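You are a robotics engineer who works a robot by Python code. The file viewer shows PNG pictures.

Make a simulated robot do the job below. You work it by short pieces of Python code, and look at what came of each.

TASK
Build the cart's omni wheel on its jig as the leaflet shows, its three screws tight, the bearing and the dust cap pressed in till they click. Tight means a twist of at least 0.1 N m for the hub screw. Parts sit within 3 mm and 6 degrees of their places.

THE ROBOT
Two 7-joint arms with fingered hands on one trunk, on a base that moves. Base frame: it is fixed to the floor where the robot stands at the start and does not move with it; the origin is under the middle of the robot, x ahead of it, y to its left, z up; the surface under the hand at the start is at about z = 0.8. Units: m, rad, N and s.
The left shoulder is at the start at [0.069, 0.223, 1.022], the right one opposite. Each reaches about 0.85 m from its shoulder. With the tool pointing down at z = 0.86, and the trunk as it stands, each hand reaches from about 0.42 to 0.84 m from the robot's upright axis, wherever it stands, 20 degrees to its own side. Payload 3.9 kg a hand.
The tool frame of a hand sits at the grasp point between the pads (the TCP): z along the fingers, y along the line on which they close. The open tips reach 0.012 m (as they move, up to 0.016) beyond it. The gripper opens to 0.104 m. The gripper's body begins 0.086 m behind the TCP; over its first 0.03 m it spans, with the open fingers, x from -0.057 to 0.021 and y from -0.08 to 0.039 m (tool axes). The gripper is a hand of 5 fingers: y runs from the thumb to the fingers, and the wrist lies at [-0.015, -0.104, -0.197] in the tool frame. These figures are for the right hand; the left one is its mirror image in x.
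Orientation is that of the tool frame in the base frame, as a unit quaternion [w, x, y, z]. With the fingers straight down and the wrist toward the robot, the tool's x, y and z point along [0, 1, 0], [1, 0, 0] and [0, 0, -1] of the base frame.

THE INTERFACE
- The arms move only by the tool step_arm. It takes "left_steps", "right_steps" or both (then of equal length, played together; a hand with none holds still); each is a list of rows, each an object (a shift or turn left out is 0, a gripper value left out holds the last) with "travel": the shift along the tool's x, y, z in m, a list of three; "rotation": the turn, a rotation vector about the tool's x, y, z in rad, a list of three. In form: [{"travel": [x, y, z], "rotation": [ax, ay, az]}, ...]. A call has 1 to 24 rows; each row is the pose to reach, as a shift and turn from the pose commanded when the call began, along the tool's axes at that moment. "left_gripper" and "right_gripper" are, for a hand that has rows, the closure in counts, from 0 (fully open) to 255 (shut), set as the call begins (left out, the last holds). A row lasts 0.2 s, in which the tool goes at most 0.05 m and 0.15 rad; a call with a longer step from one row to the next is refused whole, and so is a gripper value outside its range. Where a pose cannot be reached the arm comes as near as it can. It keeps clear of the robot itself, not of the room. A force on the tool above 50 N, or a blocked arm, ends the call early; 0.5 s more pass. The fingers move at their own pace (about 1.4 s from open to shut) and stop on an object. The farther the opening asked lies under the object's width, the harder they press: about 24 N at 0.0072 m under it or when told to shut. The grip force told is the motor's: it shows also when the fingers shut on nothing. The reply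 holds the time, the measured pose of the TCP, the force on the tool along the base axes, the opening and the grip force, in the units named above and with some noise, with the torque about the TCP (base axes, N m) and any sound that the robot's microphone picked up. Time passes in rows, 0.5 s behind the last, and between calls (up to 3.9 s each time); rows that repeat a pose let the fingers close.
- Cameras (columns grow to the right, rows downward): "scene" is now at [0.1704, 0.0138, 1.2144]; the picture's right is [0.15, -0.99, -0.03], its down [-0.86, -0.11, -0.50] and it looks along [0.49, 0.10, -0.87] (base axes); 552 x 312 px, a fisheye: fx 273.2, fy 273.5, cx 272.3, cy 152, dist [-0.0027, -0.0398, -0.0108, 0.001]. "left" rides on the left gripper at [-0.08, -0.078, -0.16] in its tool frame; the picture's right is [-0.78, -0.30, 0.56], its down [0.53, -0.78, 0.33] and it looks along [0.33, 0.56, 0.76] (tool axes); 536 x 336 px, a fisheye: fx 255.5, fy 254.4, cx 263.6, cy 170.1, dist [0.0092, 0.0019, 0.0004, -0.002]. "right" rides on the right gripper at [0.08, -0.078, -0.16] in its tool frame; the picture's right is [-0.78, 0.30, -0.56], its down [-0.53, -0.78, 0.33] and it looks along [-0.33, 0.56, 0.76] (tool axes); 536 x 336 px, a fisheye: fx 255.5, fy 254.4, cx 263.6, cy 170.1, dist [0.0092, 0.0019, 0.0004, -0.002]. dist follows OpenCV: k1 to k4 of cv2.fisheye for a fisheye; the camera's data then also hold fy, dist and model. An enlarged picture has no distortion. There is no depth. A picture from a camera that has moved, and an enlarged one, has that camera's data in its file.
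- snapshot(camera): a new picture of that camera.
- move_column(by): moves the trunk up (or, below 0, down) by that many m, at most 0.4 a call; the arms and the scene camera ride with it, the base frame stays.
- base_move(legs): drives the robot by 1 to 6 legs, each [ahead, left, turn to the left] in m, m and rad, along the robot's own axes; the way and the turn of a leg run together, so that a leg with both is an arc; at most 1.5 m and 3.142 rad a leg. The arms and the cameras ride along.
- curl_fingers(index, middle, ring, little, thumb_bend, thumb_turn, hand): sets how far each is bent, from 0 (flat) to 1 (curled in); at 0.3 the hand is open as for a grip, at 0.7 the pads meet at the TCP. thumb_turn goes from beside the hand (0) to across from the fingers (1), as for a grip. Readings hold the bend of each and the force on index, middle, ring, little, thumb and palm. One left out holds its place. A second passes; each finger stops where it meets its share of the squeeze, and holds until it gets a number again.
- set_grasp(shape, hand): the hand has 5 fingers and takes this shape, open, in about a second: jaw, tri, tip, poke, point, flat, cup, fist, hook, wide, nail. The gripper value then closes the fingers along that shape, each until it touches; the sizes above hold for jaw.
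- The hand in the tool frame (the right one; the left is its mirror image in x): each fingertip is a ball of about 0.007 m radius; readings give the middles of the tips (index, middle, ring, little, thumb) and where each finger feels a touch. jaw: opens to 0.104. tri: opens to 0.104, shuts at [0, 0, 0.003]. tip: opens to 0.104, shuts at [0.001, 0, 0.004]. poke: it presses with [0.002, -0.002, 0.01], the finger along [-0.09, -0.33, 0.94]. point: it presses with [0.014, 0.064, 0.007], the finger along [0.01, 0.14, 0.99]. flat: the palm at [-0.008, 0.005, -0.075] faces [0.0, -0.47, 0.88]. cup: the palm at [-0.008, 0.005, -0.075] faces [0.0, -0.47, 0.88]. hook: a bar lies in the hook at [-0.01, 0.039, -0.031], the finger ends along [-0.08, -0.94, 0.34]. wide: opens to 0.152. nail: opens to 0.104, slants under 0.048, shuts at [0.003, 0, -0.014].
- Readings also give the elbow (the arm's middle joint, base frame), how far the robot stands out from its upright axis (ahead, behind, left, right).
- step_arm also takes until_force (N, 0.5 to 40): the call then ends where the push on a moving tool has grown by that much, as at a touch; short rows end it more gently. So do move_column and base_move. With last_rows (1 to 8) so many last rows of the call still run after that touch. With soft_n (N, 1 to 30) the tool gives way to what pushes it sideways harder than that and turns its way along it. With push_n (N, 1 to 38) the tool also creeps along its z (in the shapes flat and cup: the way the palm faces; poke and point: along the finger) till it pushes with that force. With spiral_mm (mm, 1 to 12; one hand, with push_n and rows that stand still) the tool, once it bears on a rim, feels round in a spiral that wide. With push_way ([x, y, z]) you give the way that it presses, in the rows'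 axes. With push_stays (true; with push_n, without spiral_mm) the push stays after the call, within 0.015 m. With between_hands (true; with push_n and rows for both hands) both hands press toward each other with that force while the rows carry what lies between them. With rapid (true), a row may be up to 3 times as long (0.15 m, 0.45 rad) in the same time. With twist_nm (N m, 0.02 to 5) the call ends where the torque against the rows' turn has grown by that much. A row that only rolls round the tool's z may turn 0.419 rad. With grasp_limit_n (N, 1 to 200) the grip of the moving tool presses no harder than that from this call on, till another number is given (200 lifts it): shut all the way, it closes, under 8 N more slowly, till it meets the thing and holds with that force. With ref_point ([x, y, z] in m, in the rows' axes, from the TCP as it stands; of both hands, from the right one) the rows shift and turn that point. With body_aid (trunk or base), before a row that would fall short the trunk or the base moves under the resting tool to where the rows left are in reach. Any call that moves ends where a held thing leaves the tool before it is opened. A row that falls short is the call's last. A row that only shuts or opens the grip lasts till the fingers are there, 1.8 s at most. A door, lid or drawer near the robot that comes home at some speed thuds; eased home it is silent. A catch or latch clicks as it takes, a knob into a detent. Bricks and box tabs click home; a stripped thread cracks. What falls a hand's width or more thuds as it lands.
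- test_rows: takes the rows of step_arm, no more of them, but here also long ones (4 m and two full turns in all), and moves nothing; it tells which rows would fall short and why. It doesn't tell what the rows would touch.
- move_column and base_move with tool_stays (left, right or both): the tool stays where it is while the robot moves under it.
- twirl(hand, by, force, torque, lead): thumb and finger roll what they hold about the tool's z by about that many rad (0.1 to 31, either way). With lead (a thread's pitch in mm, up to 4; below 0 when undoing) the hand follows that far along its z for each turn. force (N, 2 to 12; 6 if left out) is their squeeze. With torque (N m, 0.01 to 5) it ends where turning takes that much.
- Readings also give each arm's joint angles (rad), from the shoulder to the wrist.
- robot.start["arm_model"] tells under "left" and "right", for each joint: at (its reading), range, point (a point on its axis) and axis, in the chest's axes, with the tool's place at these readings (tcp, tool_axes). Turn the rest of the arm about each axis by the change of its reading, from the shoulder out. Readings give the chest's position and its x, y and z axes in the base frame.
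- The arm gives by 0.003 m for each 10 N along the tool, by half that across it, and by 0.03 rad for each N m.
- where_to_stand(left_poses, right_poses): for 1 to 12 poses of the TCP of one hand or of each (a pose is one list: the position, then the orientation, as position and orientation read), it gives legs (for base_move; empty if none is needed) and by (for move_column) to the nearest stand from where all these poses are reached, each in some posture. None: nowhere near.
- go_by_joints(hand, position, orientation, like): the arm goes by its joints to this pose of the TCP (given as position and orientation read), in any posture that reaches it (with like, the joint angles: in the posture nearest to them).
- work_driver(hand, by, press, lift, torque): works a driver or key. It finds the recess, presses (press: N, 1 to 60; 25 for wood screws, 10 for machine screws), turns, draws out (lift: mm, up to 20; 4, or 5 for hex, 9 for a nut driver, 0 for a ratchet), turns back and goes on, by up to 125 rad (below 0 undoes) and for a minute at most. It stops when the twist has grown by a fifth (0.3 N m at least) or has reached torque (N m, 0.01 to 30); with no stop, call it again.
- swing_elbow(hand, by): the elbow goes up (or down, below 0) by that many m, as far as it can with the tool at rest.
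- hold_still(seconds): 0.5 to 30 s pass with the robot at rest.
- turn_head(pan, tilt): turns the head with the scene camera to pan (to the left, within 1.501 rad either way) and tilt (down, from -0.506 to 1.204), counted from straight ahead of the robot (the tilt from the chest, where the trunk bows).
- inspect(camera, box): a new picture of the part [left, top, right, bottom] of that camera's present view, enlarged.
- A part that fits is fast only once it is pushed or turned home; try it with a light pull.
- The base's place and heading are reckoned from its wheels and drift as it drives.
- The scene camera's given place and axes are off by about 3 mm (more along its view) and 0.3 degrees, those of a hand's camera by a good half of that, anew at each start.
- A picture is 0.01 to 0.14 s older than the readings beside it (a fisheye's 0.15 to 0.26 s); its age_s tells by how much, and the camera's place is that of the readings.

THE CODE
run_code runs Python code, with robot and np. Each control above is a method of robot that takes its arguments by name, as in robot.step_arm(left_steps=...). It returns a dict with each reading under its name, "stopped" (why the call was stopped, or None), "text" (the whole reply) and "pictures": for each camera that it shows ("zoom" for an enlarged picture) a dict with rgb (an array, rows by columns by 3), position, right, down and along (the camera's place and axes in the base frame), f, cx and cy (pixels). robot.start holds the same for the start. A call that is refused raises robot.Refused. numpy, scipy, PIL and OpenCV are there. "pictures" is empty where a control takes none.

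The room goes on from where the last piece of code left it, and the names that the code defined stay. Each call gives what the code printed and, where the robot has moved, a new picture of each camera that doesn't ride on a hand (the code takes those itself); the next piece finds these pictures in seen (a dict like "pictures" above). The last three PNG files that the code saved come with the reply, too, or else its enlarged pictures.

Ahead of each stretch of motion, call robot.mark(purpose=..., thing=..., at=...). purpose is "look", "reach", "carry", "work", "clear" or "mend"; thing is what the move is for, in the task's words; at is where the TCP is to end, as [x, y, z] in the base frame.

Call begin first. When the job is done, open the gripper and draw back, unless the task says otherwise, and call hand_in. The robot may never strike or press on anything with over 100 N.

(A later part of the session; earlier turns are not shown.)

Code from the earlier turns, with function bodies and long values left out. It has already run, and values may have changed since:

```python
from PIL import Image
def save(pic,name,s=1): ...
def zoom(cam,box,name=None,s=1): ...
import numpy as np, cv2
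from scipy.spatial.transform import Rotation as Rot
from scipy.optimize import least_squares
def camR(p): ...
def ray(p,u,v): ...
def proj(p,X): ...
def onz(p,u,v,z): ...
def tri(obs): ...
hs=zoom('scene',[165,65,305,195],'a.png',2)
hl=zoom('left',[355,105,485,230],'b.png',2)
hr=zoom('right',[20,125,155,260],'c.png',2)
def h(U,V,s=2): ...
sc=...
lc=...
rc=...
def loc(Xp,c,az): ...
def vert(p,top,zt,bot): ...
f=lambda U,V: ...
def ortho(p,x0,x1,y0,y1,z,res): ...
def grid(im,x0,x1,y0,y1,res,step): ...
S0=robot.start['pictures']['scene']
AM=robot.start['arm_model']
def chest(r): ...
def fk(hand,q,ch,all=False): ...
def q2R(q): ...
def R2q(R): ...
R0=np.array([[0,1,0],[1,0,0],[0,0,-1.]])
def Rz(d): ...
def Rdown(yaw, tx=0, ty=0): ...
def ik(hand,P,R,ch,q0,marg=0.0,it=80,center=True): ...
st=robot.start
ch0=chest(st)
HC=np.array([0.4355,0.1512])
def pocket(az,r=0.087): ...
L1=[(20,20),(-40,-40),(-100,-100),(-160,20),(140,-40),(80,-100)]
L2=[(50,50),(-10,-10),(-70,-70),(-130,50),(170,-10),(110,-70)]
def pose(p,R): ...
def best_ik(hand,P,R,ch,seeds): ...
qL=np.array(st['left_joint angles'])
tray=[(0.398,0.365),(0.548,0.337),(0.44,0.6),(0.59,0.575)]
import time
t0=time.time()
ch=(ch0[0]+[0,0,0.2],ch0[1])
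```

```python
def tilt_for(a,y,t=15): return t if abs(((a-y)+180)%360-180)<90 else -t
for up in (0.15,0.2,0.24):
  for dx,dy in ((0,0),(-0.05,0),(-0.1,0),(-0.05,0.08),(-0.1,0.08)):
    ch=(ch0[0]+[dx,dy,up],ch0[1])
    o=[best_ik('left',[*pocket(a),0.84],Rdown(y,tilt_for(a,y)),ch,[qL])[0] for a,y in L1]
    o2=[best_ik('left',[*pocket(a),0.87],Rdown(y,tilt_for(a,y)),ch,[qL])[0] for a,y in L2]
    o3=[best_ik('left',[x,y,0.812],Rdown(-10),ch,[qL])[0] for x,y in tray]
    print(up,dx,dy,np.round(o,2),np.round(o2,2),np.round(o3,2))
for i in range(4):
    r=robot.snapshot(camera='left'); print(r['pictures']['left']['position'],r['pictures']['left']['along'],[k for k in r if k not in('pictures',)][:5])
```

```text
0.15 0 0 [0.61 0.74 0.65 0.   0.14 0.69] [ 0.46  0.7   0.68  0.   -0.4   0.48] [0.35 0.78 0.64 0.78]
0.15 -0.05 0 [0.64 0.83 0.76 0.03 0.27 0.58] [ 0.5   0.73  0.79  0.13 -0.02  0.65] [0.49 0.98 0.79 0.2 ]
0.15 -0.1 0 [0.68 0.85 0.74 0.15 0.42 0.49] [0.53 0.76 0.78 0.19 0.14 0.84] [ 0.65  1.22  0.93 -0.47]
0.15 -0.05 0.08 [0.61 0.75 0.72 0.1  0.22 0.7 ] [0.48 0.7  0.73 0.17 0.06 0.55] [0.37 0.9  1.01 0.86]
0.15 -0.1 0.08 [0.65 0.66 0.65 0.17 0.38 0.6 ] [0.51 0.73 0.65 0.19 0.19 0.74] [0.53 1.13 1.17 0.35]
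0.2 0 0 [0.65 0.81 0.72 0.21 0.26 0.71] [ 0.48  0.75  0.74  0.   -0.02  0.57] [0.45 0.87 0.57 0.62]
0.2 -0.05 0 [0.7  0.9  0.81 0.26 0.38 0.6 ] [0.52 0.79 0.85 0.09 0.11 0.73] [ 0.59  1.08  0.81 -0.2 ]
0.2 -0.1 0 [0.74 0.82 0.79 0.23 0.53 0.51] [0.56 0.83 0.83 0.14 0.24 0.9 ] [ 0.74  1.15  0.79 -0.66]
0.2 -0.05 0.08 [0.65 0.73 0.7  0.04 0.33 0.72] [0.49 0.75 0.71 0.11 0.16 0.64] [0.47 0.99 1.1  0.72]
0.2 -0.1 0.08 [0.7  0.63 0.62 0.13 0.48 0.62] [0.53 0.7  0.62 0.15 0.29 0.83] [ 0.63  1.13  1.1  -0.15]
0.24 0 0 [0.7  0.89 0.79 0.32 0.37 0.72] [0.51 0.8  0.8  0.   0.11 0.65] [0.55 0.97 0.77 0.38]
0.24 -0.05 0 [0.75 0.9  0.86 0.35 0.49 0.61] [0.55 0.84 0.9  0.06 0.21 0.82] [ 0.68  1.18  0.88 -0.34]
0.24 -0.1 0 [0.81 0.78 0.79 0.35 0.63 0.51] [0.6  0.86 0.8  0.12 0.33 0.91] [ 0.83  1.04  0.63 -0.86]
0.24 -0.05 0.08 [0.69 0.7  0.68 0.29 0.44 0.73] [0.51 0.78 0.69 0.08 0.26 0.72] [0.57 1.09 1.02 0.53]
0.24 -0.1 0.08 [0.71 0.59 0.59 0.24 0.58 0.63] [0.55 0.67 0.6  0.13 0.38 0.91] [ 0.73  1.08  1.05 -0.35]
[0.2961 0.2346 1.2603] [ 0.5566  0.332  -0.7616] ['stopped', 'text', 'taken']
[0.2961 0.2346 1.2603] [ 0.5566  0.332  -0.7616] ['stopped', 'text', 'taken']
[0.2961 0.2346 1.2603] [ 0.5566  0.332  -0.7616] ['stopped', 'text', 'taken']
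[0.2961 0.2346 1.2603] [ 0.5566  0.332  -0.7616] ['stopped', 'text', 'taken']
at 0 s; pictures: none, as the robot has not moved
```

```python
cur=dict(st); LOG=[]
def upd(r):
    for k,v in r.items():
        if k not in('pictures',): cur[k]=v
    LOG.append({k:v for k,v in r.items() if k!='pictures'})
    return r
robot.mark(purpose='reach',thing='first roller (taking the stand)',at=[0.32,0.375,1.32])
r=upd(robot.move_column(by=0.22)); print(r['text'])
r=upd(robot.base_move(legs=[[-0.05,0.06,0.0]])); print(r['text'])
r=upd(robot.set_grasp(shape='tri',hand='left')); print(r['text'])
save(robot.snapshot(camera='left')['pictures']['left'],'a.png',2)
save(robot.snapshot(camera='right')['pictures']['right'],'b.png',2)
```

```text
clock: 3.4
left_position: [0.3723, 0.3141, 1.3183]
left_orientation: [0.001, 0.707, 0.707, -0.001]
left_ft_force: [0.1, 0.9, 0.5]
left_torque: [0.0, -0.02, 0.02]
left_grip_width: 0.1039
left_finger_force: 0.0
left_shape: jaw
left_bend: [0.3, 0.3, 0.3, 0.3, 0.3, 0.97]
left_finger forces: [0.0, 0.0, 0.0, 0.1, 0.0, 0.0]
left_fingertips: [[-0.0064, 0.0575, 0.0027], [0.0108, 0.059, 0.0038], [0.0275, 0.0603, 0.0001], [0.0428, 0.057, -0.0189], [-0.0004, -0.059, 0.0019]]
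left_joint angles: [1.686, 1.075, -0.712, 1.972, 1.482, -2.009, 0.771]
left_elbow: [0.1749, 0.5057, 1.2886]
right_position: [0.4366, -0.0141, 1.3029]
right_orientation: [0.0, 0.707, 0.708, -0.003]
right_ft_force: [-0.3, 0.4, -0.1]
right_torque: [0.05, -0.04, -0.02]
right_grip_width: 0.1037
right_finger_force: 0.1
right_shape: jaw
right_bend: [0.3, 0.3, 0.3, 0.3, 0.3, 0.97]
right_finger forces: [0.1, 0.1, 0.0, 0.0, 0.1, 0.0]
right_fingertips: [[0.0062, 0.0577, 0.0036], [-0.0112, 0.0595, 0.0034], [-0.0282, 0.0582, -0.0002], [-0.043, 0.0567, -0.019], [0.0003, -0.0596, 0.0016]]
right_joint angles: [2.016, 0.333, -1.304, 1.695, -1.738, 1.792, -1.826]
right_elbow: [0.292, -0.3127, 1.3951]
trunk travel left (down, up): [-0.37, 0.021]
robot x, y, heading: [-0.001, -0.0029, 0.002]
stands out: [0.513, 0.319, 0.586, 0.376]
chest position: [-0.0283, 0.0032, 1.2543]
chest axes: [[1.0, 0.0, -0.0037], [0.0, 1.0, -0.0015], [0.0037, 0.0015, 1.0]]
head pan, tilt: [0.154, 0.841]
clock: 5.1
left_position: [0.3216, 0.3771, 1.3186]
left_orientation: [0.003, 0.707, 0.707, -0.002]
left_ft_force: [-0.3, 0.4, -0.2]
left_torque: [0.03, -0.01, -0.02]
left_grip_width: 0.1039
left_finger_force: 0.1
left_shape: jaw
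left_bend: [0.3, 0.3, 0.3, 0.3, 0.3, 0.97]
left_finger forces: [0.1, 0.0, 0.0, 0.0, 0.1, 0.0]
left_fingertips: [[-0.0064, 0.0575, 0.0027], [0.0108, 0.059, 0.0038], [0.0275, 0.0603, 0.0001], [0.0428, 0.057, -0.0189], [-0.0004, -0.059, 0.0019]]
left_joint angles: [1.688, 1.072, -0.714, 1.97, 1.48, -2.011, 0.773]
left_elbow: [0.1251, 0.5657, 1.2892]
right_position: [0.385, 0.05, 1.3033]
right_orientation: [0.002, 0.707, 0.707, -0.002]
right_ft_force: [0.4, 0.0, -0.7]
right_torque: [-0.02, 0.01, 0.01]
right_grip_width: 0.1039
right_finger_force: 0.1
right_shape: jaw
right_bend: [0.3, 0.3, 0.3, 0.3, 0.3, 0.97]
right_finger forces: [0.1, 0.0, 0.0, 0.0, 0.1, 0.0]
right_fingertips: [[0.0062, 0.0577, 0.0036], [-0.0112, 0.0595, 0.0034], [-0.0282, 0.0582, -0.0002], [-0.043, 0.0567, -0.019], [0.0003, -0.0596, 0.0016]]
right_joint angles: [2.016, 0.333, -1.304, 1.693, -1.74, 1.792, -1.827]
right_elbow: [0.2419, -0.2509, 1.3926]
trunk travel left (down, up): [-0.369, 0.023]
robot x, y, heading: [-0.0487, 0.0597, 0.002]
stands out: [0.512, 0.32, 0.587, 0.374]
chest position: [-0.0787, 0.0655, 1.2537]
chest axes: [[1.0, -0.0005, -0.0025], [0.0004, 1.0, -0.0031], [0.0025, 0.0031, 1.0]]
head pan, tilt: [0.154, 0.841]
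clock: 6.0
left_position: [0.3236, 0.3745, 1.319]
left_orientation: [0.002, 0.708, 0.706, -0.002]
left_ft_force: [-0.7, -0.4, 0.9]
left_torque: [0.05, 0.03, 0.0]
left_grip_width: 0.1021
left_finger_force: 0.1
left_shape: tri
left_bend: [0.31, 0.3, 0.92, 0.92, 0.3, 0.97]
left_finger forces: [0.0, 0.0, 0.0, 0.1, 0.0, 0.1]
left_fingertips: [[-0.0087, 0.0579, 0.0037], [0.0088, 0.0588, 0.0041], [0.0268, -0.0068, -0.0495], [0.0362, -0.0088, -0.0545], [-0.0004, -0.059, 0.0019]]
left_joint angles: [1.688, 1.075, -0.712, 1.97, 1.482, -2.009, 0.77]
left_elbow: [0.1251, 0.5657, 1.2892]
right_position: [0.3866, 0.0455, 1.3041]
right_orientation: [0.001, 0.708, 0.707, -0.002]
right_ft_force: [0.6, 0.3, 1.4]
right_torque: [0.01, -0.03, 0.0]
right_grip_width: 0.1039
right_finger_force: 0.1
right_shape: jaw
right_bend: [0.3, 0.3, 0.3, 0.3, 0.3, 0.97]
right_finger forces: [0.0, 0.0, 0.1, 0.0, 0.0, 0.1]
right_fingertips: [[0.0062, 0.0577, 0.0036], [-0.0112, 0.0595, 0.0034], [-0.0282, 0.0582, -0.0002], [-0.043, 0.0567, -0.019], [0.0003, -0.0596, 0.0016]]
right_joint angles: [2.016, 0.333, -1.302, 1.691, -1.74, 1.792, -1.827]
right_elbow: [0.2436, -0.2528, 1.3958]
trunk travel left (down, up): [-0.369, 0.023]
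robot x, y, heading: [-0.0484, 0.0594, 0.002]
stands out: [0.513, 0.319, 0.585, 0.377]
chest position: [-0.0772, 0.0617, 1.2542]
chest axes: [[1.0, -0.0008, -0.0039], [0.0008, 1.0, -0.001], [0.0039, 0.001, 1.0]]
head pan, tilt: [0.154, 0.841]
at 6 s; pictures: scene, a.png, b.png
```

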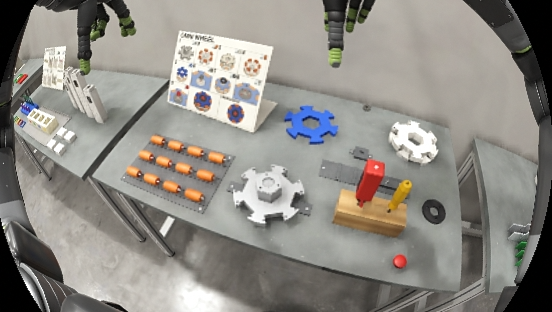

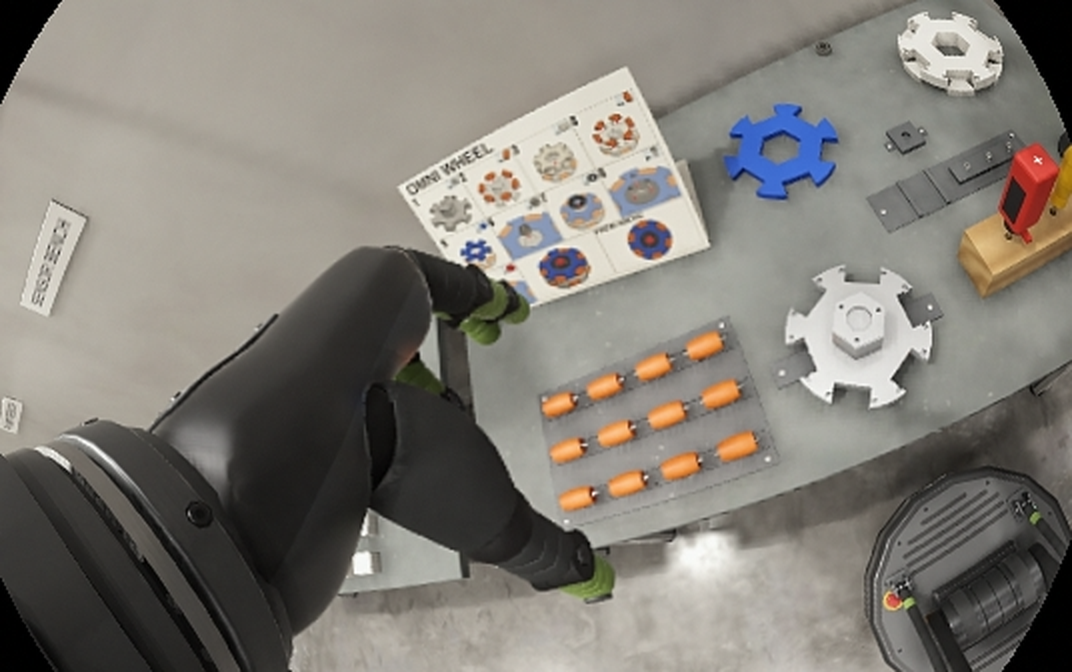

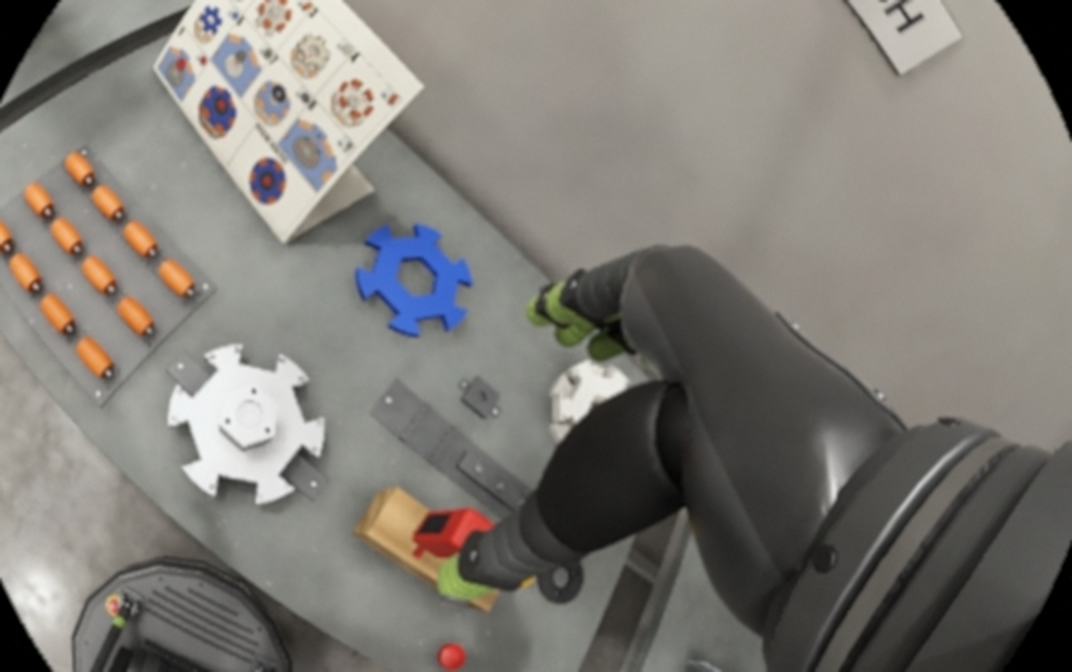

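```python
from scipy.ndimage import map_coordinates, gaussian_filter
def zoom_at(cam,Xs,base=None,pad=0.1,minw=0):
    # enlarged picture that covers the 3D points Xs
    b=base if base is not None else robot.snapshot(camera=cam)['pictures'][cam]
    H,W=b['rgb'].shape[:2]
    uv=proj(b,Xs); lo=uv.min(0); hi=uv.max(0); c=(lo+hi)/2; s=max((hi-lo).max()*(1+pad),minw)/2
    box=[max(0,c[0]-s),max(0,c[1]-s),min(W,c[0]+s),min(H,c[1]+s)]
    z=zoom(cam,box); z['cam']=cam; return z
CAL={'left':np.zeros(6),'right':np.zeros(6),'scene':np.zeros(6)}
def corr(p,d):
    # camera with mount correction d=(rotvec, shift) in camera axes
    R=camR(p); q=dict(p); R2=Rot.from_rotvec(d[:3]).as_matrix().T@R
    q['right'],q['down'],q['along']=R2; q['position']=np.array(p['position'])+R.T@d[3:]; return q
def cc(p): return corr(p,CAL[p['cam']])
hs['cam']='scene';hl['cam']='left';hr['cam']='right'
def seg(a,b,step=0.002,trim=0.0008):
    a=np.array(a,float);b=np.array(b,float); Ln=np.linalg.norm(b-a); t=(b-a)/Ln; n=max(2,int(Ln/step))
    return a+np.linspace(trim,Ln-trim,n)[:,None]*t,np.tile(t,(n,1))
def segn(a,b,n,trim=0.12):
    a=np.array(a,float);b=np.array(b,float); t=(b-a)/np.linalg.norm(b-a)
    return a+np.linspace(trim,1-trim,n)[:,None]*(b-a),np.tile(t,(n,1))
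def arc(c,r,a0,a1,n,z):
    a=np.radians(np.linspace(a0,a1,n)); return np.c_[c[0]+r*np.cos(a),c[1]+r*np.sin(a),np.full(n,z)],np.c_[-np.sin(a),np.cos(a),np.zeros(n)]
G=dict(R=0.1,rin=0.070,w=0.0257,s0=0.0836,s1=0.0906,sw=0.034,H=0.048,ap=0.0295,rh=0.0275,hr=0.0027,bore=0.0143)
def star(g,slots=True,z=0,off=0):
    E=[]; xo=np.sqrt(g['R']**2-g['w']**2); al=np.degrees(np.arcsin(g['w']/g['R']))
    for k in range(6):
        e=[segn([g['rin'],-g['w'],z],[g['rin'],g['w'],z],12,0.06),arc([0,0],g['R'],al+2,60-al-2,12,z)]
        for s in(-1,1):
            if slots:
                e+=[segn([g['rin'],s*g['w'],z],[g['s0'],s*g['w'],z],5),segn([g['s1'],s*g['w'],z],[xo,s*g['w'],z],2,0.3),
                segn([g['s0'],s*g['w'],z],[g['s0'],s*g['sw'],z],3,0.25),segn([g['s1'],s*g['w'],z],[g['s1'],s*g['sw'],z],3,0.25),segn([g['s0'],s*g['sw'],z],[g['s1'],s*g['sw'],z],3,0.25)]
            else: e+=[segn([g['rin'],s*g['w'],z],[xo,s*g['w'],z],9)]
        M=Rz(60*k+off); E+=[(a@M.T,b@M.T) for a,b in e]
    return E
def hexe(ap,z,off=0,n=8):
    r=ap/np.cos(np.pi/6); v=[[r*np.cos(np.radians(60*k+off)),r*np.sin(np.radians(60*k+off)),z] for k in range(7)]
    return [segn(v[k],v[k+1],n) for k in range(6)]
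def hextop(g,withhex=True):
    E=hexe(g['ap'],g['H']) if withhex else []
    E+=[arc([0,0],g['bore'],0,350,36,g['H'])]
    for k in range(3): E.append(arc(g['rh']*np.array([np.cos(k*2*np.pi/3),np.sin(k*2*np.pi/3)]),g['hr'],0,330,12,g['H']))
    return E
def cat(E): return np.vstack([e[0] for e in E]),np.vstack([e[1] for e in E])
def hubmodel(g): return cat(star(g)+hextop(g,False))
def place(M,x):
    # x = cx,cy,z,yaw(deg)[,rx,ry rad]
    R=Rz(x[3])
    if len(x)>4: R=Rot.from_rotvec([x[4],x[5],0]).as_matrix()@R
    return M[0]@R.T+np.array(x[:3]),M[1]@R.T
def hid_by_boss(p,Pw,x,g,z0=0):
    o=np.array(p['position']); hid=np.zeros(len(Pw),bool)
    for hh in np.linspace(z0,g['H'],9):
        t=(x[2]+hh-Pw[:,2])/(o[2]-Pw[:,2]); Q=Pw+t[:,None]*(o-Pw)
        hid|=(t>1e-3)&(np.linalg.norm(Q[:,:2]-x[:2],axis=1)<0.0365)
    return hid&(Pw[:,2]<x[2]+g['H']-0.002)
def find_edges(p,Pw,Tw,rng,sig=0.8,chan=None,thr=3):
    im=p['rgb'].astype(float)
    key='_g%s%s'%(sig,chan.__name__ if chan else '')
    if key not in p:
        p[key]=[gaussian_filter(c,sig) for c in ([chan(im)] if chan else [im.mean(2)])]
    gI=p[key][0]
    uv=proj(p,Pw); t=proj(p,Pw+Tw*1e-4)-uv; t/=np.linalg.norm(t,axis=1)[:,None]+1e-12; n=np.c_[-t[:,1],t[:,0]]
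    s=np.arange(-rng-1,rng+1.01,0.5); prof=0
    for a in(-1,0,1):
        Q=uv[:,None]+s[None,:,None]*n[:,None]+a*t[:,None]
        prof=prof+map_coordinates(gI,[Q[...,1],Q[...,0]],order=1,mode='nearest')/3
    gr=np.abs(prof[:,2:]-prof[:,:-2]); sg=s[1:-1]
    wg=gr*np.exp(-0.5*(sg/(rng*0.9))**2)
    loc_=np.zeros_like(gr,bool); loc_[:,1:-1]=(gr[:,1:-1]>=gr[:,2:])&(gr[:,1:-1]>=gr[:,:-2])
    i=np.argmax(np.where(loc_,wg,-1),1); ok=loc_[np.arange(len(i)),i]; i=np.clip(i,1,len(sg)-2); ar=np.arange(len(i))
    a,b,c=gr[ar,i-1],gr[ar,i],gr[ar,i+1]; d=sg[i]+0.5*np.clip(0.5*(a-c)/(a-2*b+c-1e-9),-1,1)
    H,W=gI.shape; ok&=(b>thr)&(uv[:,0]>3)&(uv[:,0]<W-4)&(uv[:,1]>3)&(uv[:,1]<H-4)
    return uv+d[:,None]*n,n,ok
def draw(p,Pws,name=None,s=2,cols=((255,0,0),(0,255,0),(0,255,255),(255,0,255)),crop=None):
    im=np.array(Image.fromarray(p['rgb']).resize((p['rgb'].shape[1]*s,p['rgb'].shape[0]*s),Image.LANCZOS))
    for Pw,c in zip(Pws,cols*5):
        for u,v in (proj(p,Pw)+0.5)*s-0.5:
            if abs(u)<5000 and abs(v)<5000: cv2.circle(im,(int(round(u*4)),int(round(v*4))),5,c,-1,cv2.LINE_AA,2)
    if name: save(im,name)
    return im
# joint fit: hub shape + free cameras
keys=['rin','w','s0','s1','sw','H','rh','hr','bore']
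pics=[hs,hl,hr]; x0=np.array([0.4355,0.1512,0.8264,19.9])
v=np.r_[[G[k] for k in keys],np.zeros(18)]
def unpack(v):
    g=dict(G); g.update(zip(keys,v[:9])); return g,[corr(p,v[9+6*i:15+6*i]) for i,p in enumerate(pics)]
# start from the clicked corners
def res0(d,i):
    q=corr(pics[i],d); al=np.degrees(np.arcsin(G['w']/G['R']))
    A=np.radians([19.9-60*(k//2)+(al if k%2==0 else -al) for k in range(12)])
    W=np.c_[x0[0]+0.1*np.cos(A),x0[1]+0.1*np.sin(A),np.full(12,x0[2])]
    return np.r_[(proj(q,W)-np.array([h(*uv) for uv in (sc,lc,rc)[i]])).ravel(),d[:3]/0.01,d[3:]/0.005]
for i in range(3): v[9+6*i:15+6*i]=least_squares(res0,np.zeros(6),args=(i,)).x
for rng in(4,3,2,2):
    g,qs=unpack(v); Pw,Tw=place(hubmodel(g),x0)
    ms=[]
    for q in qs:
        e,n,ok=find_edges(q,Pw,Tw,rng); ok&=~hid_by_boss(q,Pw,x0,g); ms.append((e,n,ok))
    def res(v):
        g,qs=unpack(v); Pw,_=place(hubmodel(g),x0)
        return np.concatenate([((proj(q,Pw)-e)*n).sum(1)[ok] for q,(e,n,ok) in zip(qs,ms)])
    s=least_squares(res,v,loss='cauchy',f_scale=0.3,x_scale=1e-3); v=s.x; print(len(s.fun),np.median(np.abs(s.fun)))
g,qs=unpack(v); print({k:round(g[k]*1000,2) for k in g}); print(v[9:].reshape(3,6)*1000)
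Pw,_=place(hubmodel(g),x0)
draw(qs[0],[Pw],'a.png'); draw(qs[1],[Pw],'b.png')
```

```text
1178 0.09773092016262634
1195 0.07972310648232424
1193 0.076684269795127
1193 0.07684071873683171
{'R': 100.0, 'rin': np.float64(70.33), 'w': np.float64(25.57), 's0': np.float64(83.71), 's1': np.float64(90.59), 'sw': np.float64(33.78), 'H': np.float64(47.01), 'ap': 29.5, 'rh': np.float64(27.68), 'hr': np.float64(3.02), 'bore': np.float64(16.63)}
[[ 5.6549 -2.6538 -5.238   1.9799  1.513  -0.4127]
 [-5.5512  0.6809 -4.182  -2.2728  2.4242 -4.2881]
 [ 1.6561 -0.6717  1.2559  3.8942  1.8479 -3.1012]]
at 6 s; pictures: a.png, b.png
```

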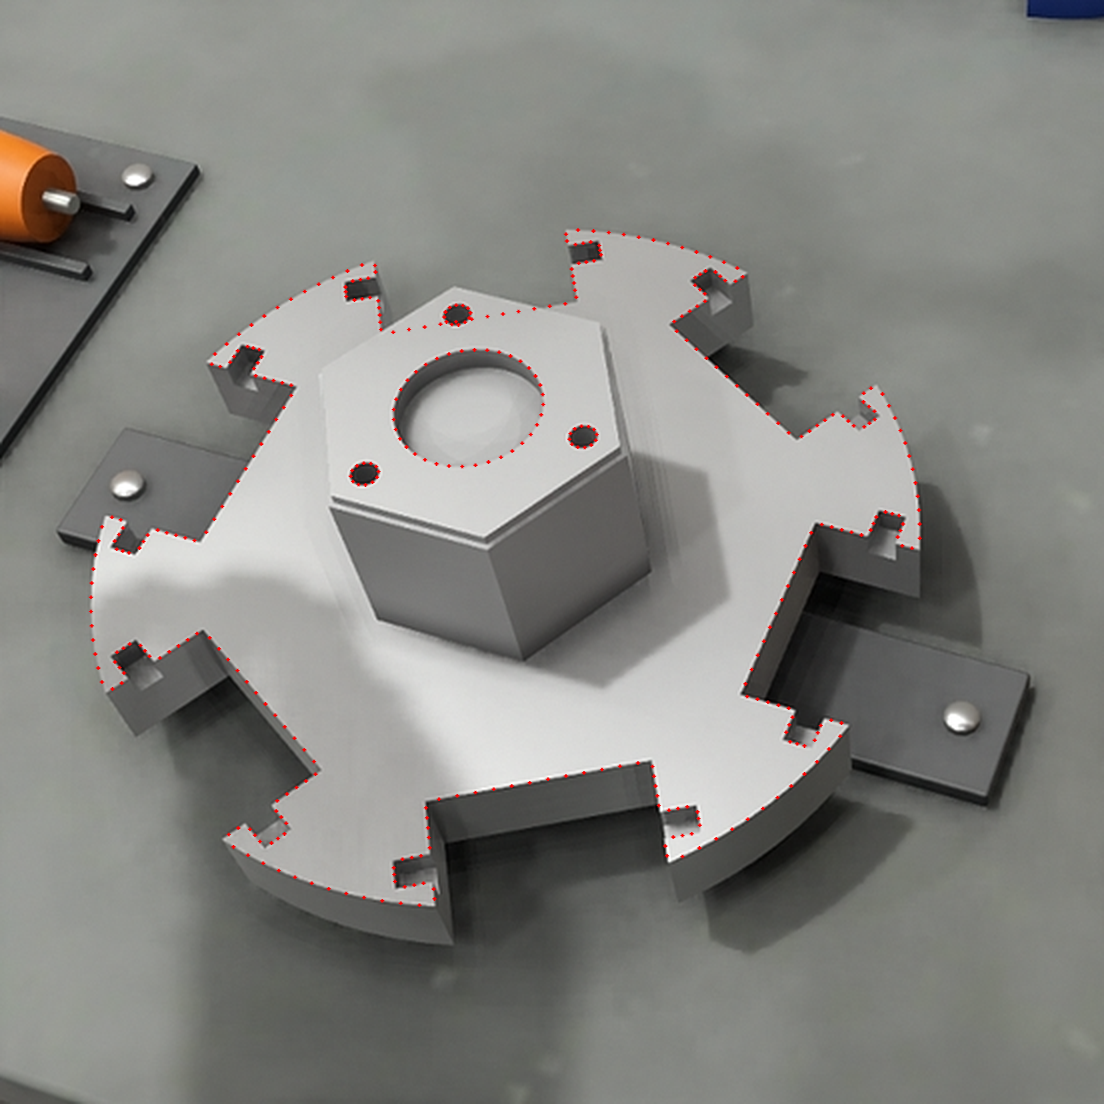

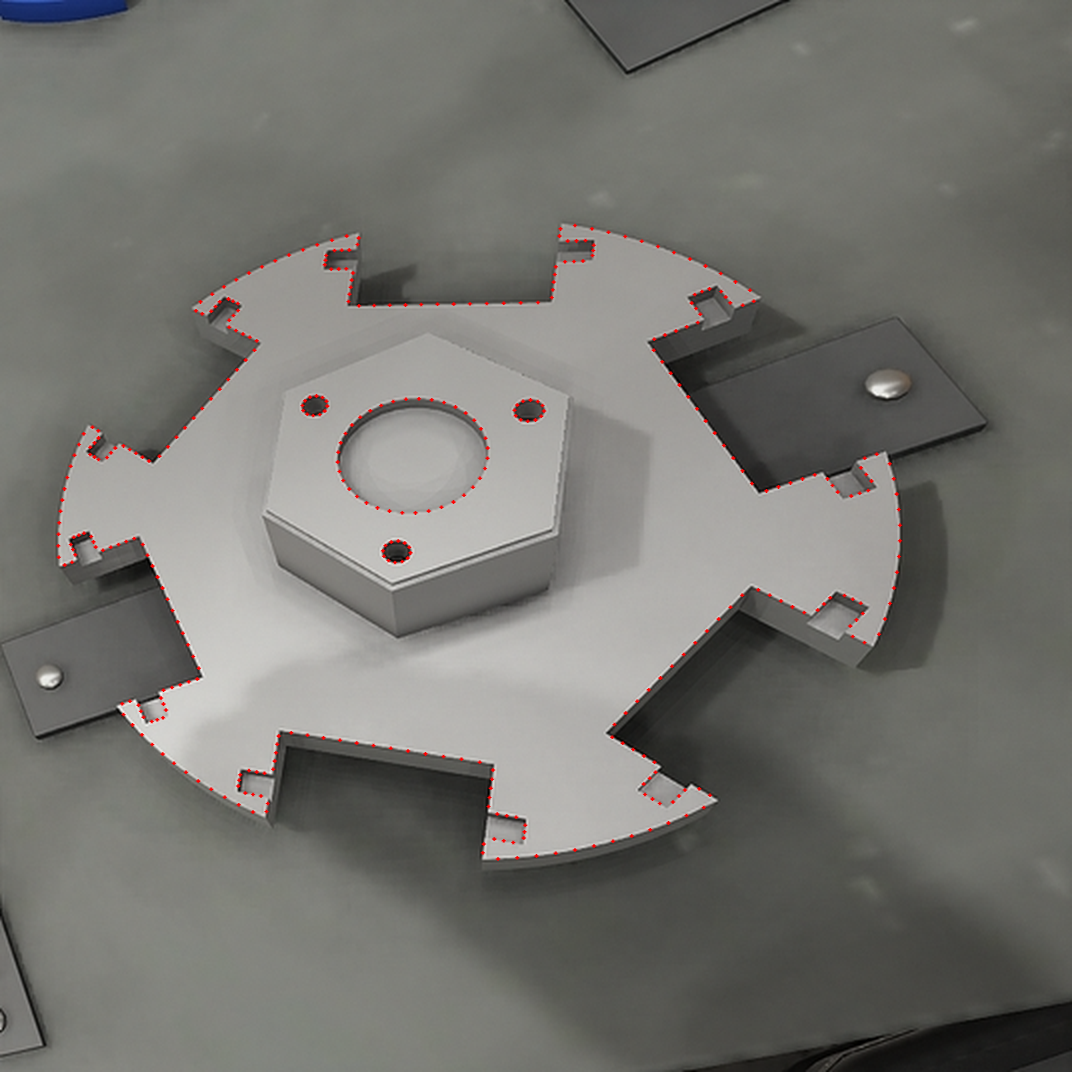

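```python
G=g
OBS=[]; STAND=1
def scaled(g,s): return {k:v*s for k,v in g.items()}
def fit_cam(p,model,x,rngs=(8,5,3,2),hide=None,start=None,prior=(0.02,0.01)):
    # free correction of this one picture's camera so that the model at x fits
    q0=start if start is not None else cc(p); Pw,Tw=place(model,x); d=np.zeros(6)
    for rng in rngs:
        q=corr(q0,d); e,n,ok=find_edges(q,Pw,Tw,rng,sig=0.8 if rng<6 else 1.5)
        if hide is not None: ok&=~hide(q,Pw)
        f=lambda d:np.r_[((proj(corr(q0,d),Pw)-e)*n).sum(1)[ok],0.3*d[:3]/prior[0],0.3*d[3:]/prior[1]]
        s=least_squares(f,d,loss='cauchy',f_scale=max(0.3,rng/5),x_scale=1e-3); d=s.x
    q=corr(q0,d); r_=s.fun[:-6]; inl=np.abs(r_)<0.6
    J=s.jac[:-6][inl]; cov=np.linalg.inv(J.T@J/0.5**2+np.eye(6)*1e2)
    return q,cov,int(inl.sum()),int(ok.sum()),float(np.median(np.abs(r_)))
def add_obs(p,q,cov,x,scale=1.0,stand=None):
    Rh=Rz(x[3]); OBS.append(dict(p={k:v for k,v in p.items() if k!='rgb' and k[0]!='_'},Rm=camR(q)@Rh,cm=Rh.T@(q['position']-np.array(x[:3]))/scale,cov=cov,stand=STAND if stand is None else stand))
for p,q in zip(pics,qs):
    q2,cov,a,b,m=fit_cam(p,hubmodel(G),x0,rngs=(2,2),start=q,hide=lambda q,P:hid_by_boss(q,P,x0,G)); add_obs(p,q2,cov,x0,stand=0); print(a,b,m,np.sqrt(np.diag(cov))*1000)
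HUB={0:x0.copy(),1:x0.copy()}; SCALE=1.0
def ring(c,r,z,n=12): return arc(c,r,0,360,n,z)[0]
now={}
for cam in('scene','left','right'):
    p=zoom_at(cam,np.vstack([ring(x0,0.11,0.826),ring(x0,0.03,0.875)])); now[cam]=p
    q,cov,a,b,m=fit_cam(p,hubmodel(G),x0,rngs=(14,10,6,3,2),hide=lambda q,P:hid_by_boss(q,P,x0,G)); print(cam,a,b,m); add_obs(p,q,cov,x0)
def BA(verbose=True,sp=0.0004,sr=0.0007):
    global SCALE
    sts=sorted(set(o['stand'] for o in OBS)); cams=['scene','left','right']
    def un(v): return {c:v[6*i:6*i+6] for i,c in enumerate(cams)},v[18],{s:np.r_[v[20+3*i:22+3*i],v[19],v[22+3*i]] for i,s in enumerate(sts)}
    Ws=[np.linalg.cholesky(np.linalg.inv(o['cov']+np.diag([sr**2]*3+[sp**2]*3))).T for o in OBS]
    def raw(v):
        cal,s,hub=un(v); out=[]
        for o in OBS:
            q=corr(o['p'],cal[o['p']['cam']]); x=hub[o['stand']]; Rh=Rz(x[3])
            out.append(np.r_[-Rot.from_matrix(camR(q)@Rh@o['Rm'].T).as_rotvec(),o['Rm']@(Rh.T@(q['position']-x[:3])/s-o['cm'])])
        return out
    def f(v):
        cal,s,hub=un(v); out=[W@r for W,r in zip(Ws,raw(v))]
        for c in cams:
            k=1 if c=='scene' else 0.6; out.append(cal[c]/np.array([0.004]*3+[0.0025,0.0025,0.004])/k)
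        return np.concatenate(out)
    v=np.r_[CAL['scene'],CAL['left'],CAL['right'],SCALE,HUB[sts[0]][2],np.concatenate([HUB[s][[0,1,3]] for s in sts])]
    s=least_squares(f,v,x_scale='jac',loss='soft_l1',f_scale=2); cal,SCALE,hub=un(s.x); CAL.update(cal); HUB.update(hub)
    if verbose:
        sd=np.sqrt(np.diag(np.linalg.inv(s.jac.T@s.jac)))
        print('scale',SCALE,sd[18],'hub',{k:np.round(v,4).tolist() for k,v in hub.items()},'sd z',sd[19],'sd xy',sd[-3:])
        for i,c in enumerate(cams): print(c,np.round(cal[c]*1000,2),np.round(sd[6*i:6*i+6]*1000,2))
        for o,W,r in list(zip(OBS,Ws,raw(s.x)))[-verbose if verbose>1 else 0:]: print(o['stand'],o['p']['cam'],np.round(r*1000,2),round(np.linalg.norm(W@r),1))
BA()
```

```text
393 393 0.053996347003754164 [0.5256 0.5447 0.285  0.2578 0.2488 0.1493]
408 408 0.055026425795279374 [0.6528 0.6946 0.5137 0.2685 0.358  0.217 ]
386 392 0.1887886407086703 [0.9157 1.028  0.8607 0.3441 0.5139 0.3288]
scene 400 401 0.06450125788010985
left 406 408 0.049306118494268025
right 403 406 0.1533919895188889
scale 0.9751841238288383 0.0015446356727339234 hub {0: [0.4351, 0.1511, 0.8338, 19.7374], 1: [0.4352, 0.1494, 0.8338, 19.695]} sd z 0.001556175618695121 sd xy [0.0014 0.0012 0.1014]
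scene [ 5.86 -0.8  -3.11 -1.4  -2.69  4.64] [0.62 1.16 1.5  1.17 1.06 1.45]
left [-2.45  1.99 -2.38 -0.23  0.22 -0.54] [1.22 0.89 1.41 1.1  1.05 1.44]
right [ 0.98  1.15  3.21  0.63  0.88 -0.46] [1.22 1.08 1.48 1.11 1.1  1.42]
0 scene [ 0.12  0.43 -0.33 -0.24  0.16 -0.16] 0.9
0 left [ 1.52  0.36 -0.36 -0.27  0.22 -0.19] 1.9
0 right [ 0.65  1.05 -0.56 -0.23  0.09  0.39] 1.9
1 scene [-0.35 -0.56  0.55  0.49 -0.19  0.09] 1.2
1 left [-1.02 -0.8   0.57  0.5  -0.33  0.09] 1.7
1 right [-1.41 -1.18 -0.21  0.31 -0.78 -0.36] 2.2
at 6 s; pictures: 038_zoom.png, 040_zoom.png, 042_zoom.png
```

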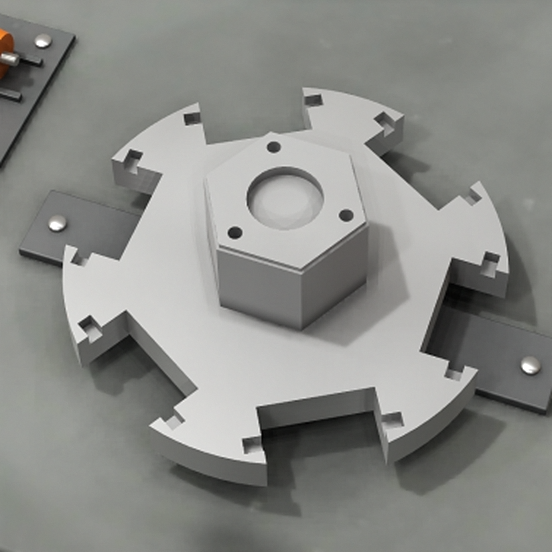

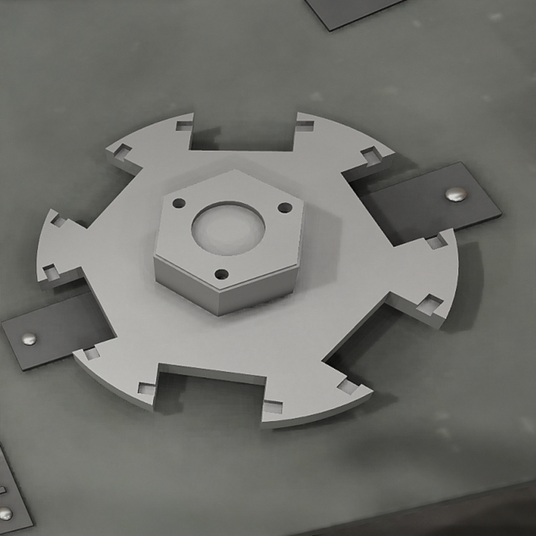

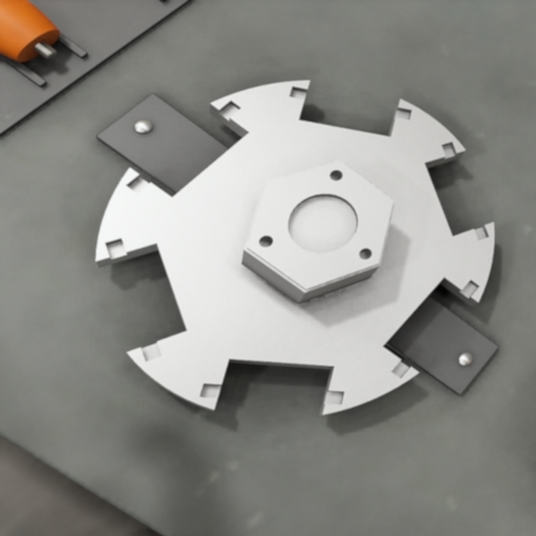

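```python
G0=dict(G); GS=scaled(G0,SCALE); print({k:round(float(v)*1000,2) for k,v in GS.items()})
RG=dict(rm=0.015,re=0.0121,hl=0.024,pr=0.0029,pl=0.0315)
def orange(im): return im[...,0]-im[...,2]
def redch(im): return im[...,0]
def roller_pts(p,c,ax,rg=None):
    rg=rg or RG; o=np.array(p['position']); ax=ax/np.linalg.norm(ax); v=o-c; va=v@ax; e1=v-va*ax; D=np.linalg.norm(e1); e1/=D; e2=np.cross(ax,e1)
    k=(rg['rm']-rg['re'])/rg['hl']**2; P=[];T=[];kind=[]
    xs=np.linspace(-0.94,0.94,19)*rg['hl']
    def sil(x):
        r=rg['rm']-k*x*x; dr=-2*k*x; return r,dr,np.arccos(np.clip((r+dr*(va-x))/D,-1,1))
    r,dr,ph=sil(xs)
    for s in(-1,1):
        n=np.cos(ph)[:,None]*e1+s*np.sin(ph)[:,None]*e2; P.append(c+xs[:,None]*ax+r[:,None]*n); T.append(ax+dr[:,None]*n); kind+=[0]*len(xs)
    for s in(-1,1):
        x=s*rg['hl']; r,dr,ph=sil(np.array([x])); r=r[0];ph=ph[0]; facing=s*(va-x)>0
        a=np.linspace(-ph,ph,16)*0.93; b=np.linspace(ph+0.1,2*np.pi-ph-0.1,16)
        for ang,kd in((a,1 if facing else 0),(b,0 if facing else -1)):
            n=np.cos(ang)[:,None]*e1+np.sin(ang)[:,None]*e2; P.append(c+x*ax+r*n); T.append(np.cross(ax,n)); kind+=[kd]*len(ang)
    return np.vstack(P),np.vstack(T),np.array(kind)
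def axv(yaw,pitch=0): a=np.radians(yaw);b=np.radians(pitch); return np.array([np.cos(a)*np.cos(b),np.sin(a)*np.cos(b),np.sin(b)])
def roller_meas(q,c,ax,rng,rg=None):
    P,T,kd=roller_pts(q,c,ax,rg); sg=0.8 if rng<6 else 1.5
    e,n,ok=find_edges(q,P,T,rng,sig=sg,chan=orange,thr=6); e2,n2,ok2=find_edges(q,P,T,min(rng,3),sig=sg,chan=redch,thr=6)
    e[kd==1]=e2[kd==1]; ok[kd==1]=ok2[kd==1]&(rng<=3); ok&=kd>=0
    return e,n,ok
def fit_roller(qs,x,free=(0,1,3),rngs=(10,6,3,2),prior=None):
    # x = cx,cy,cz,axis yaw,axis pitch
    x=np.array(x,float); xi=x.copy(); free=list(free)
    for rng in rngs:
        ms=[roller_meas(q,x[:3],axv(*x[3:]),rng) for q in qs]
        def f(v):
            y=x.copy(); y[free]=v
            out=[((proj(q,roller_pts(q,y[:3],axv(*y[3:]))[0])-e)*n).sum(1)[ok] for q,(e,n,ok) in zip(qs,ms)]
            if prior is not None: out.append(0.3*(y-xi)/np.array(prior))
            return np.concatenate(out)
        s=least_squares(f,x[free],loss='cauchy',f_scale=max(0.4,rng/5),x_scale=np.array([1e-3]*3+[1,1])[free]); x[free]=s.x
    return x,int((np.abs(s.fun)<0.8).sum()),len(s.fun),round(float(np.median(np.abs(s.fun))),2)
u=axv(79.7); w_=axv(-10.3)
init=[np.r_[np.array([0.399,0.360,0.819])+i*0.0745*w_+j*0.079*u,79.7,0] for j in range(4) for i in range(3)]
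allp=np.array([x[:3]+s*0.04*u for x in init for s in(-1,1)])
tl=zoom_at('left',allp); ts=zoom_at('scene',allp); tr_=zoom_at('right',allp)
ROL=[]
for x in init:
    y,a,b,m=fit_roller([cc(tl),cc(ts)],x,free=(0,1,2,3),rngs=(14,10,6,3,2)); ROL.append(y); print(y,a,b,m)
for q,nm in((cc(tl),'a.png'),(cc(ts),'b.png')):
    draw(q,[np.vstack([(lambda t:t[0][t[2]>=0])(roller_pts(q,y[:3],axv(*y[3:]))) for y in ROL])],nm,cols=((0,0,255),))
```

```text
{'R': 97.52, 'rin': 68.59, 'w': 24.93, 's0': 81.64, 's1': 88.34, 'sw': 32.95, 'H': 45.85, 'ap': 28.77, 'rh': 26.99, 'hr': 2.94, 'bore': 16.22}
[ 0.3972  0.3598  0.8189 79.7031  0.    ] 138 161 0.22
[ 0.471   0.3464  0.8188 79.6367  0.    ] 130 161 0.22
[ 0.5449  0.3331  0.8186 79.604   0.    ] 130 162 0.25
[ 0.4115  0.4384  0.8189 79.5669  0.    ] 148 168 0.22
[ 0.4853  0.4251  0.8189 79.6274  0.    ] 150 168 0.21
[ 0.5592  0.4117  0.8186 79.6632  0.    ] 142 167 0.28
[ 0.4258  0.517   0.8191 79.5351  0.    ] 152 170 0.23
[ 0.4995  0.5037  0.819  79.4354  0.    ] 153 169 0.28
[ 0.5734  0.4904  0.8188 79.4391  0.    ] 147 169 0.26
[ 0.44    0.5956  0.8191 79.5326  0.    ] 157 169 0.19
[ 0.5139  0.5823  0.8189 79.4516  0.    ] 151 168 0.23
[ 0.5878  0.569   0.8187 79.459   0.    ] 149 168 0.28
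at 6 s; pictures: a.png, b.png
```

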